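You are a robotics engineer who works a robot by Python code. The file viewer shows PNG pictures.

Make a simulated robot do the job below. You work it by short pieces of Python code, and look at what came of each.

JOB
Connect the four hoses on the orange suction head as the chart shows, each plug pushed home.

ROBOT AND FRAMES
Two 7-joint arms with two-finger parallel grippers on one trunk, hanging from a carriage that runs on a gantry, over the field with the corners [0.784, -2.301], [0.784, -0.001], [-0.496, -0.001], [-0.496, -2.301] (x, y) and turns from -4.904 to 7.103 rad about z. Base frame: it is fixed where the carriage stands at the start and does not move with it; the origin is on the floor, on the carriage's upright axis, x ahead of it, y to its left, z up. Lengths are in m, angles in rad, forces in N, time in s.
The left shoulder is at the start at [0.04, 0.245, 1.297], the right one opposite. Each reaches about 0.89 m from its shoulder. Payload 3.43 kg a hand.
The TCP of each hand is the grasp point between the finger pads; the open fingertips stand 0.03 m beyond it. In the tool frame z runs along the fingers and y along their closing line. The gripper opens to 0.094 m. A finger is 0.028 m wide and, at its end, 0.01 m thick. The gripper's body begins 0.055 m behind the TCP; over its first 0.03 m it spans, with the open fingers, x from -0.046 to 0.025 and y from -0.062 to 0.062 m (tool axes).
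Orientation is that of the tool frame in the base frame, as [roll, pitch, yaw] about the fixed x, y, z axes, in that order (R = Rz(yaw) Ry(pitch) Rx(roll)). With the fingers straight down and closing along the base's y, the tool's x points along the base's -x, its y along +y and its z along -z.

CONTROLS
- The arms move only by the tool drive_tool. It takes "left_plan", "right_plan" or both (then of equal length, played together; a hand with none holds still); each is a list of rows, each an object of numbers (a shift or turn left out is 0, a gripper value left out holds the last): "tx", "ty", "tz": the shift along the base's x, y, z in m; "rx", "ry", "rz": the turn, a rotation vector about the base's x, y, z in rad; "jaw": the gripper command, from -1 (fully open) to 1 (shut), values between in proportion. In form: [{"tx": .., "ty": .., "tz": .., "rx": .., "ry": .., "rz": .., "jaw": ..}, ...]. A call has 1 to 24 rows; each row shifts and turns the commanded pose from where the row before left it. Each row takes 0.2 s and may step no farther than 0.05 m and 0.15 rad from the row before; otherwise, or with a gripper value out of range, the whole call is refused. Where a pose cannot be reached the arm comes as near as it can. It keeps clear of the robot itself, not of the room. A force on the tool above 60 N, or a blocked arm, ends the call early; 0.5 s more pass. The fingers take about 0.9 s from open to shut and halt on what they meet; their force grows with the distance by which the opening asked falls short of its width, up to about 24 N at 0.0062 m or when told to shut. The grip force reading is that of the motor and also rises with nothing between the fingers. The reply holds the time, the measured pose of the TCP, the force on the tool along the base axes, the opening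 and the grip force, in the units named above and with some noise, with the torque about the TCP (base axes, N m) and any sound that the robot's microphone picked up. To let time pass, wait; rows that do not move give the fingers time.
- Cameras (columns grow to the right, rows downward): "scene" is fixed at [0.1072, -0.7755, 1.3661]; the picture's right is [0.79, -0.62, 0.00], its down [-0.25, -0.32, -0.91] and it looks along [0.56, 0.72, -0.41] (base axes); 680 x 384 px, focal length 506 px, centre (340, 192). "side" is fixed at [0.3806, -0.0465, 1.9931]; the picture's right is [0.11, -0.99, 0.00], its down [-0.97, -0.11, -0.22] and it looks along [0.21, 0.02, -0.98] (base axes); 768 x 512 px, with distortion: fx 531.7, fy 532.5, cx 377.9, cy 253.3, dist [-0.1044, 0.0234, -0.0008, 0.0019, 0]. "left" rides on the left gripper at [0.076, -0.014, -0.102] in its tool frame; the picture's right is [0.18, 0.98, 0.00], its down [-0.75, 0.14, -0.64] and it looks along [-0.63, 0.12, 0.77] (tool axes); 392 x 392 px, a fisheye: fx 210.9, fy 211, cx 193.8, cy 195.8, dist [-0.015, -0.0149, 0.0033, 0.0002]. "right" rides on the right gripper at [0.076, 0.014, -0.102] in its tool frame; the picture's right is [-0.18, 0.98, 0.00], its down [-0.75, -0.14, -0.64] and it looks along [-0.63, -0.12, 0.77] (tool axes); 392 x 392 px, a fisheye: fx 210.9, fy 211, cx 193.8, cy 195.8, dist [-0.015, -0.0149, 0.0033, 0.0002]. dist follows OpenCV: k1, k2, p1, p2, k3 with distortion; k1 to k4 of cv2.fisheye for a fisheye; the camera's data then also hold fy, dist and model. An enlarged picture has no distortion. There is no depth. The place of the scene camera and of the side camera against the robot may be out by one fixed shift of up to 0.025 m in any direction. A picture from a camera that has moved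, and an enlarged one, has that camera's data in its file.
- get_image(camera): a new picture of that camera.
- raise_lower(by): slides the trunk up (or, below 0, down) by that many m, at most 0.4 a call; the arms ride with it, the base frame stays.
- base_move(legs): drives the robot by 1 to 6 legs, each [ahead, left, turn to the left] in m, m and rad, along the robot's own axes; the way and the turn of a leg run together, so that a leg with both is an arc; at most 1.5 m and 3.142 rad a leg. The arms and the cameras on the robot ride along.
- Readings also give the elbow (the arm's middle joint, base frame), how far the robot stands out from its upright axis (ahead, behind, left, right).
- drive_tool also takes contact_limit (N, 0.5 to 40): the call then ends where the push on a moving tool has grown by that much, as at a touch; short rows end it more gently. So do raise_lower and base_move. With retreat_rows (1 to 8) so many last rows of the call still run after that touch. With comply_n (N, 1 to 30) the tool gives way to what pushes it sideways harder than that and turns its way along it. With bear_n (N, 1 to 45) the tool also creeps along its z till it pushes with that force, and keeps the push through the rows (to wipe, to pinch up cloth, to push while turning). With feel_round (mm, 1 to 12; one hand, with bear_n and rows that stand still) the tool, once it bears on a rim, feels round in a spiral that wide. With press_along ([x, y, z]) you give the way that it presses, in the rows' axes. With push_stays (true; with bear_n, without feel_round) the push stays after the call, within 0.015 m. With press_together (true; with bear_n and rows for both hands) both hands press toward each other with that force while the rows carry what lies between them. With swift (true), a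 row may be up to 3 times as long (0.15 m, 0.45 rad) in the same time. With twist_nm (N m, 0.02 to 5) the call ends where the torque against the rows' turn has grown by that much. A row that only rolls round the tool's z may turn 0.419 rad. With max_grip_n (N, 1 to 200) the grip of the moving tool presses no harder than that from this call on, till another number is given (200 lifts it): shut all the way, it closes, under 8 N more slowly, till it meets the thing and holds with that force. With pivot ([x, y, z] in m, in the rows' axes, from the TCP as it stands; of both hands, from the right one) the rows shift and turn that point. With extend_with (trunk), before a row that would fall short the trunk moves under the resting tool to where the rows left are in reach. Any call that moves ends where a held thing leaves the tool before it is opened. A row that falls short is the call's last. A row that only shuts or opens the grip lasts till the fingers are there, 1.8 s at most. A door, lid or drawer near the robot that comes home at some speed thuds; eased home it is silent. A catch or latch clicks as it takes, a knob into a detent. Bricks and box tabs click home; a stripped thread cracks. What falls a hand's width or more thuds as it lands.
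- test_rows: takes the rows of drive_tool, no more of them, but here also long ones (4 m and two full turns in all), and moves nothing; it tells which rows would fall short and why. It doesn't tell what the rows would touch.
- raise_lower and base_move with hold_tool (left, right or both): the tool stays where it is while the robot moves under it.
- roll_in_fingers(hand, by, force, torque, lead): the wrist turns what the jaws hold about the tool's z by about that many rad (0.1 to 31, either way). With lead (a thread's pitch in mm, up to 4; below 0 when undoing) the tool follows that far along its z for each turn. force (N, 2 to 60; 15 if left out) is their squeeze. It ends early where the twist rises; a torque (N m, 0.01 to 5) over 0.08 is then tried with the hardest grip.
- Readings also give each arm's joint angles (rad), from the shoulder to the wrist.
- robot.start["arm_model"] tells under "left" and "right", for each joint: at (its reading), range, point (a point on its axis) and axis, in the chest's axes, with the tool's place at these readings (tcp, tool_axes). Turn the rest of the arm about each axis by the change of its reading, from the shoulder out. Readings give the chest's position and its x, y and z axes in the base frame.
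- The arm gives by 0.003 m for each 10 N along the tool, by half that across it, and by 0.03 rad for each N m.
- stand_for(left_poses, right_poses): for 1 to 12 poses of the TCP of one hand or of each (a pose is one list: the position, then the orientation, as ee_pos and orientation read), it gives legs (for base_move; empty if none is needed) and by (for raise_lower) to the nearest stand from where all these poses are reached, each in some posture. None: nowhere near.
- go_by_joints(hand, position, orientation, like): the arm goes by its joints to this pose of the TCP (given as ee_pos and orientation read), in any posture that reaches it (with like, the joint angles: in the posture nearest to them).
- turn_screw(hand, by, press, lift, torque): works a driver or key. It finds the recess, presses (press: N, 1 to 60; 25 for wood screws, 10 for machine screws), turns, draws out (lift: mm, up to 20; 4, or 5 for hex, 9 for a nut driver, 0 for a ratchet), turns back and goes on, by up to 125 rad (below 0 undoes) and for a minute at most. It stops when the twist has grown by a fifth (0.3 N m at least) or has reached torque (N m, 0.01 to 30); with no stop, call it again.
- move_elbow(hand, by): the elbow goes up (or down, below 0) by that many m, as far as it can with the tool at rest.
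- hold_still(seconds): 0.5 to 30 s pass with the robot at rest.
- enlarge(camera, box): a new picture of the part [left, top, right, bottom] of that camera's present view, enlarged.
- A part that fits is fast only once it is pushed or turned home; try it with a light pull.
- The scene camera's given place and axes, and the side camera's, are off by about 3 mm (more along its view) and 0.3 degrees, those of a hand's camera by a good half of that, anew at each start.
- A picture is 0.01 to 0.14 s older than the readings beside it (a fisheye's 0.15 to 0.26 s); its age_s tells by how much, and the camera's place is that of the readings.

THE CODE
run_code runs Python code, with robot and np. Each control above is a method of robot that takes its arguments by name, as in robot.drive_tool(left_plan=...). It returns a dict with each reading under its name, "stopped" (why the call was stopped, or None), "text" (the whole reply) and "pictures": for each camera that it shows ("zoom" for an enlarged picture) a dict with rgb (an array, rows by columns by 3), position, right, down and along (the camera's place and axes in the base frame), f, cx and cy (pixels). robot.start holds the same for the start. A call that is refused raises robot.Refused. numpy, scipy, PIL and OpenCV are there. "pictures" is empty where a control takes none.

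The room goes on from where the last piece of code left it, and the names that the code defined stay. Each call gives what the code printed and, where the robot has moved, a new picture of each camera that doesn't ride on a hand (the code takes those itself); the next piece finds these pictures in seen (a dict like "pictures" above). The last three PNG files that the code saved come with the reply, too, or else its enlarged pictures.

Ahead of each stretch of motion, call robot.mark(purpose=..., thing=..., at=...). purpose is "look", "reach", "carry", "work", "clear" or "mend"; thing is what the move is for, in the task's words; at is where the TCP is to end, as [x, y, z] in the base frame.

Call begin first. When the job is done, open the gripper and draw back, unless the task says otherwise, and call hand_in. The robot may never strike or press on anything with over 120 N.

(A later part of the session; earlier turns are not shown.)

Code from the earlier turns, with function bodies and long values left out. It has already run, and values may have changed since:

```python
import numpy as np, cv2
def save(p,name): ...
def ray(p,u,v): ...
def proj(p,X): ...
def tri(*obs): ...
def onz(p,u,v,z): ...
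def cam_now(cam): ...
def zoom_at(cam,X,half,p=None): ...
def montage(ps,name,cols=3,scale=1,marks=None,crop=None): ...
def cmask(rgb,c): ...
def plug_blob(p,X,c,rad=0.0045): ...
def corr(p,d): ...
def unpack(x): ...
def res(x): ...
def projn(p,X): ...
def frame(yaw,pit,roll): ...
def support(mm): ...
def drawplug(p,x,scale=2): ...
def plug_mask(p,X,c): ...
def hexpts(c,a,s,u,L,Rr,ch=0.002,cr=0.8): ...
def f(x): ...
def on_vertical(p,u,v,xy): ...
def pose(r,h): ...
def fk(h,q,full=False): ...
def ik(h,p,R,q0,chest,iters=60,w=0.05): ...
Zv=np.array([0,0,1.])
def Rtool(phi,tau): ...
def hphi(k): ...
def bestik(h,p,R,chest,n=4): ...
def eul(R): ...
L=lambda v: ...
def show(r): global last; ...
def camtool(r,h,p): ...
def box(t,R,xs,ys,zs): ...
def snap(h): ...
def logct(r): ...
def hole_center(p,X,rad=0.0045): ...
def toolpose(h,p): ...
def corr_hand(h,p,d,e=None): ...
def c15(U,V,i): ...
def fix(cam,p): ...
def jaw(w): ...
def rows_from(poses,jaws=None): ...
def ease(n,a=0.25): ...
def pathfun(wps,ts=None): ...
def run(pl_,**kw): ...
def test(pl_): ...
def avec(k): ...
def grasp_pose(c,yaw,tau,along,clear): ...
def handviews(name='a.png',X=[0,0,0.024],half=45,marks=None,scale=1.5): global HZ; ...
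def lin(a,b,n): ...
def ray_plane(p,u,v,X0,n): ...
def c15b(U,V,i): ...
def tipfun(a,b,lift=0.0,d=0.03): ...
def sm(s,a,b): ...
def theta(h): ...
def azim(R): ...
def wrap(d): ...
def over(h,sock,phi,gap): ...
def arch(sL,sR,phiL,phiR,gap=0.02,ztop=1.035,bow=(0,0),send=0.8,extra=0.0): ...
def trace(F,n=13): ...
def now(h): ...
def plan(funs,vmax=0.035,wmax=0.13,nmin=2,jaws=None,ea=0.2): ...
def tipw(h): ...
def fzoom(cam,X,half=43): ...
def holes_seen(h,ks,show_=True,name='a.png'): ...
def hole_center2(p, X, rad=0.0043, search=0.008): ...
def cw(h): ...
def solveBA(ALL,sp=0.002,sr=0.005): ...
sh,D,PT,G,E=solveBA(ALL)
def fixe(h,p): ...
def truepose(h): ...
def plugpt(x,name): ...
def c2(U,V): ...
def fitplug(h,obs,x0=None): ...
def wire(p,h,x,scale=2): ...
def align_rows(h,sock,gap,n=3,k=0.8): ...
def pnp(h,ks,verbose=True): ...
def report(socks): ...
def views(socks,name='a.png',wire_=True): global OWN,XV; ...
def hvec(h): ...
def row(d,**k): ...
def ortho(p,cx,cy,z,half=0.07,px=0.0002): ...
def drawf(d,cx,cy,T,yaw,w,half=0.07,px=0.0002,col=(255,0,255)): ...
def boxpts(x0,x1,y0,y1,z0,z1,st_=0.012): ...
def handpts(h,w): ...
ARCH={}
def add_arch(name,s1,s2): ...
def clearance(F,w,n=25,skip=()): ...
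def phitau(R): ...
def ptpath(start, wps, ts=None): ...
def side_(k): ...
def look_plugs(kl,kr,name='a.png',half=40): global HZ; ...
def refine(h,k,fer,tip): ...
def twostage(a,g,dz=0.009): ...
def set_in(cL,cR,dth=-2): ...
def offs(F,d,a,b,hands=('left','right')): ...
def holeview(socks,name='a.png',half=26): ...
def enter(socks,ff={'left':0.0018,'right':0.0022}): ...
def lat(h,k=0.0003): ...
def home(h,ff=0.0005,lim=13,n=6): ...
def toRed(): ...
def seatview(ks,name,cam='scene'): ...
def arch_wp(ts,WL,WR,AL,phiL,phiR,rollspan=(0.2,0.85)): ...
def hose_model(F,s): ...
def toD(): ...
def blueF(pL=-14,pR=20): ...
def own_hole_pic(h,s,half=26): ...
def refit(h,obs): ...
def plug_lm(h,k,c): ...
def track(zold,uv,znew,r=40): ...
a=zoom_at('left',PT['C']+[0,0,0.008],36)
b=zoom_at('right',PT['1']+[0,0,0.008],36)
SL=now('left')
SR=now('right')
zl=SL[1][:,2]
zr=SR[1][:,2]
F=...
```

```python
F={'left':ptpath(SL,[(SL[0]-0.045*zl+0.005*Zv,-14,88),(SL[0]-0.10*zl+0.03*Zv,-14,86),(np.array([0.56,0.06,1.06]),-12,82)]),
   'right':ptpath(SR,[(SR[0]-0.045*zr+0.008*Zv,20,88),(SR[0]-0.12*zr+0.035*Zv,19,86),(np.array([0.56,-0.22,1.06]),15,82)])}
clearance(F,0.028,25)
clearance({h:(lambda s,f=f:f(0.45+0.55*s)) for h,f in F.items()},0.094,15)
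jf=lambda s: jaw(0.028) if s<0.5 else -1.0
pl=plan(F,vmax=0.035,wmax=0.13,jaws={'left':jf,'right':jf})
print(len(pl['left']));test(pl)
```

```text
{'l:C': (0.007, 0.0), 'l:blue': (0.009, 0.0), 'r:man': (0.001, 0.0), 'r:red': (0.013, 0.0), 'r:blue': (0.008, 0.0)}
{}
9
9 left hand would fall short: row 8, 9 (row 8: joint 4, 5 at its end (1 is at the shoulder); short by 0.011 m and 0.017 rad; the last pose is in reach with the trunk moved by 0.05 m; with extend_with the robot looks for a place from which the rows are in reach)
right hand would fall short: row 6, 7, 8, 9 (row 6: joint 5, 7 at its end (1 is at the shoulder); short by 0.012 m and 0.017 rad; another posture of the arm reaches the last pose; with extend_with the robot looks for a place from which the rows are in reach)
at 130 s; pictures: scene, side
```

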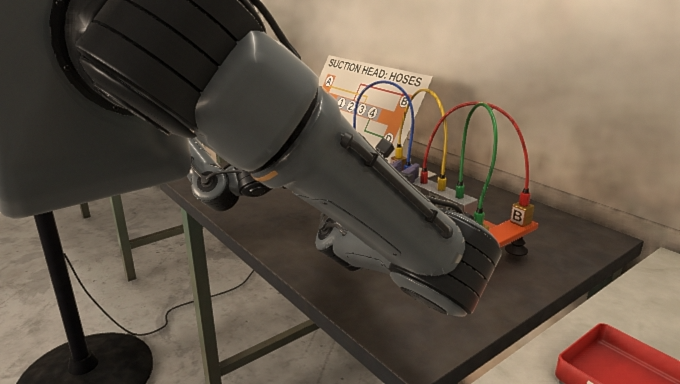

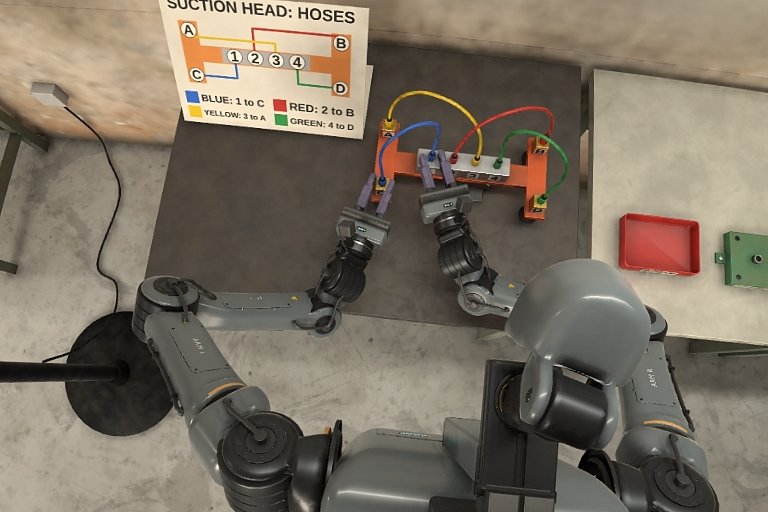

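```python
for (tl,tr,xl,xr,z) in [(72,68,0.59,0.60,1.03),(65,60,0.58,0.59,1.03),(75,75,0.61,0.63,1.02)]:
    F={'left':ptpath(SL,[(SL[0]-0.045*zl+0.005*Zv,-14,88),(np.array([xl,0.035,z]),-14,tl)]),
       'right':ptpath(SR,[(SR[0]-0.045*zr+0.008*Zv,20,88),(np.array([xr,-0.18,z]),20,tr)])}
    clearance(F,0.028,25)
    clearance({h:(lambda s,f=f:f(0.6+0.4*s)) for h,f in F.items()},0.094,15)
    jf=lambda s: jaw(0.028) if s<0.6 else -1.0
    pl=plan(F,vmax=0.035,wmax=0.13,jaws={'left':jf,'right':jf})
    print(tl,tr,len(pl['left']));test(pl)
```

```text
{'l:C': (0.007, 0.04), 'l:blue': (0.009, 0.0), 'r:man': (0.001, 0.0), 'r:red': (0.013, 0.0), 'r:blue': (0.008, 0.0)}
{}
72 68 7
7 right hand would fall short: row 6, 7 (row 6: joint 5, 7 at its end (1 is at the shoulder); short by 0.009 m and 0.035 rad; another posture of the arm reaches the last pose; with extend_with the robot looks for a place from which the rows are in reach)
{'l:C': (0.007, 0.0), 'l:blue': (0.009, 0.0), 'r:man': (0.001, 0.0), 'r:red': (0.013, 0.0), 'r:blue': (0.008, 0.0)}
{}
65 60 8
8 left hand would fall short: row 7, 8 (row 7: joint 4 at its end (1 is at the shoulder); short by 0.005 m and 0.035 rad; the last pose is in reach with the trunk moved by 0.05 m; with extend_with the robot looks for a place from which the rows are in reach)
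right hand would fall short: row 7, 8 (row 7: joint 5, 7 at its end (1 is at the shoulder); short by 0.026 m and 0.105 rad; another posture of the arm reaches the last pose; with extend_with the robot looks for a place from which the rows are in reach)
{'l:C': (0.007, 0.04), 'l:blue': (0.009, 0.0), 'r:man': (0.001, 0.0), 'r:red': (0.013, 0.0), 'r:blue': (0.008, 0.0)}
{}
75 75 6
6 every row is in reach
at 130 s; pictures: scene, side
```

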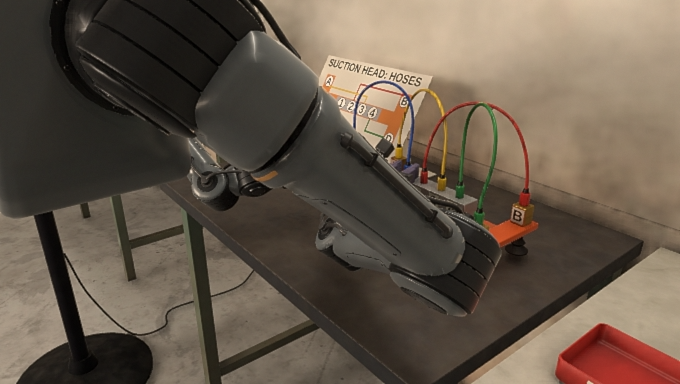

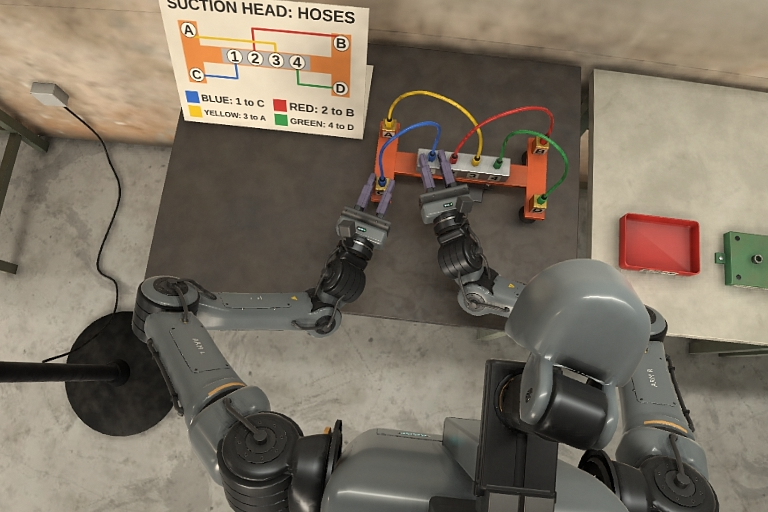

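```python
pl=plan(F,vmax=0.03,wmax=0.11,jaws={'left':jf,'right':jf});test(pl)
robot.mark(purpose='clear',thing='blue hose and suction head',at=[0.63,-0.18,1.02])
r=run(pl)
ims=[]
for k in 'CA1234BD':
    cam='left' if k in 'CA1' else 'right'
    ims.append(zoom_at(cam,PT[k]+[0,0,0.01],33))
montage(ims,'all_hand.png',cols=4)
montage([robot.get_image(camera=c)['pictures'][c] for c in('left','right')],'hands.png',scale=1.5)
```

```text
7 every row is in reach
t 131.6 stopped None
left [0.6076 0.0356 1.0182] phi -13.8 tau 74.9 yz -0.002 w 0.0941 g 0.0 F [0.2, -0.5, -0.4] T [0.01, 0.0, 0.04] q [ 0.71  1.14 -1.86  2.43  1.17 -0.6  -2.65]
right [ 0.6269 -0.1822  1.0241] phi 19.8 tau 74.8 yz -0.004 w 0.094 g 0.1 F [0.2, 0.0, -0.7] T [0.03, 0.02, -0.02] q [ 0.67  0.52 -1.73  2.22  1.33 -0.84 -3.02]
["left joints allow a turn about the tool's z of: [0.349, -5.585]", "right joints allow a turn about the tool's z of: [6.283, 0.0]"]
at 132 s; pictures: scene, side, all_hand.png, hands.png
```

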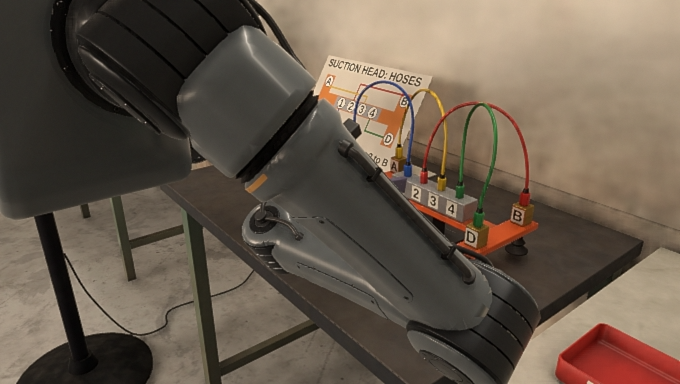

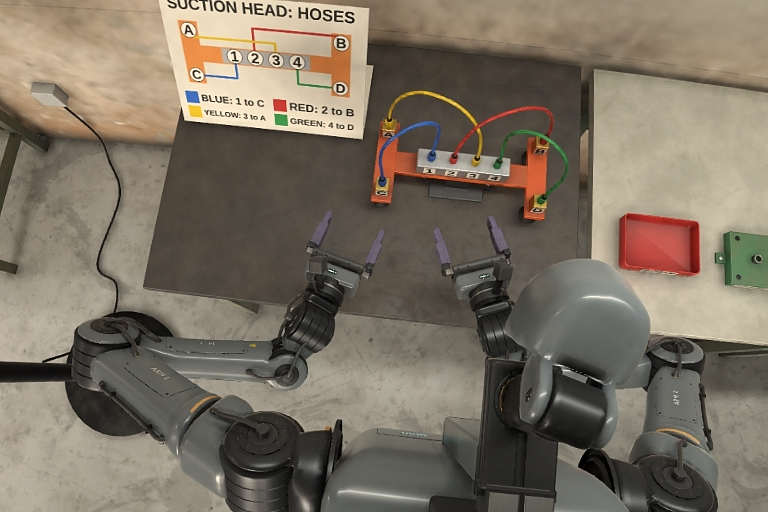

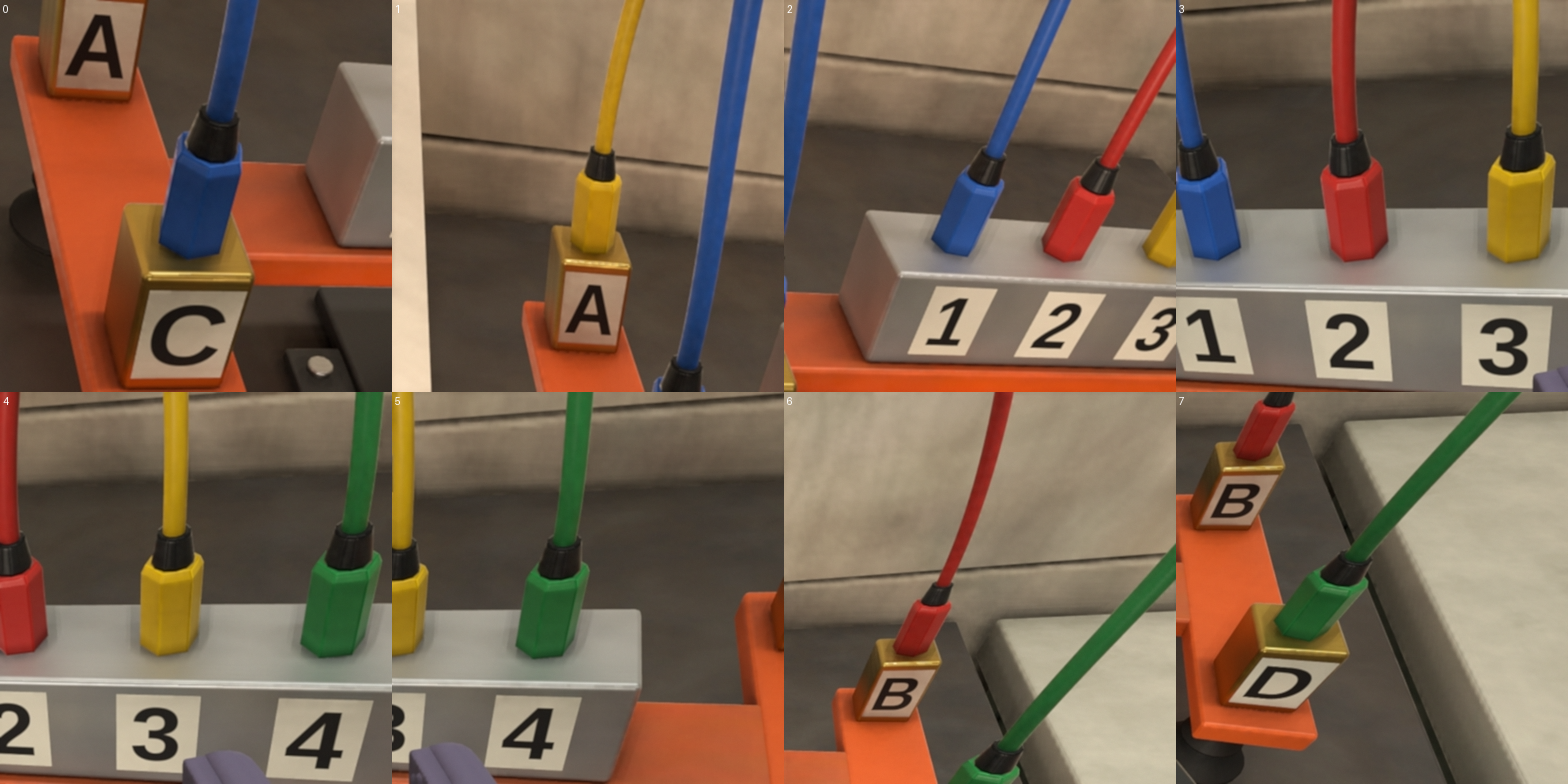

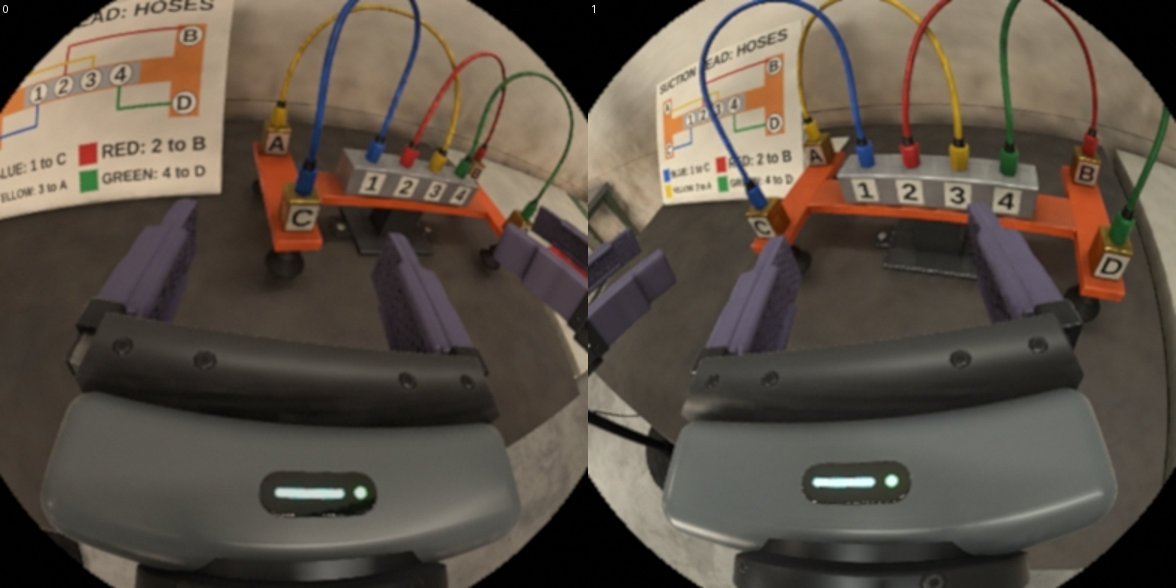

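```python
seatview('A1234BD','final_seats.png')
montage([fzoom('side',np.array([0.93,0.12,0.95]),90)],'chart_final.png')
```

```text
at 132 s; pictures: final_seats.png, chart_final.png
```

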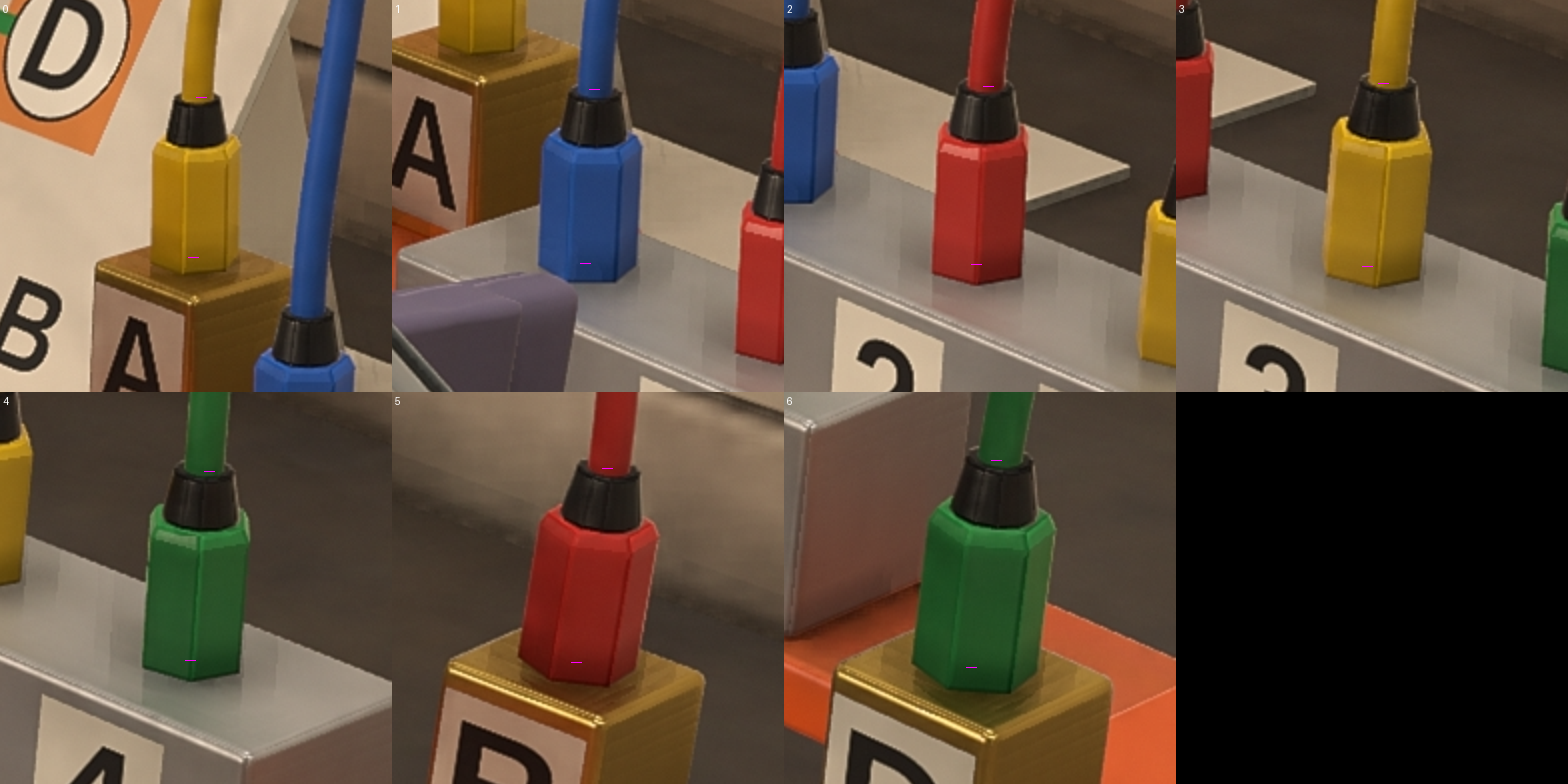

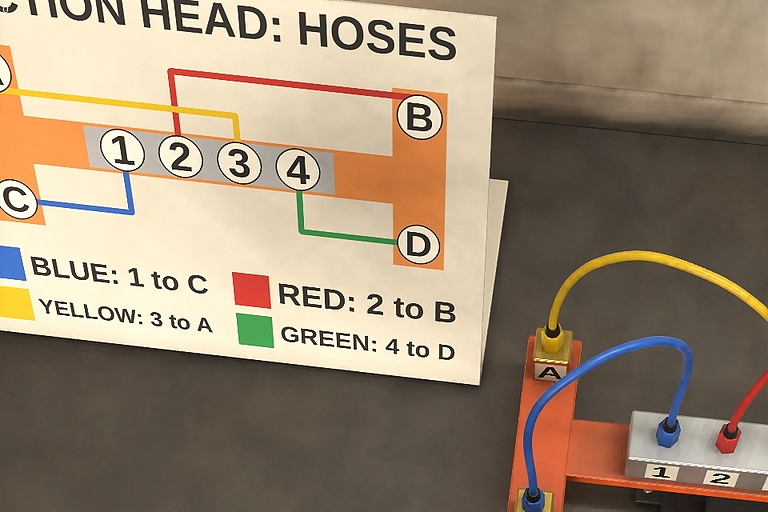

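Request:
hand_in()

```text
Handed in.
```

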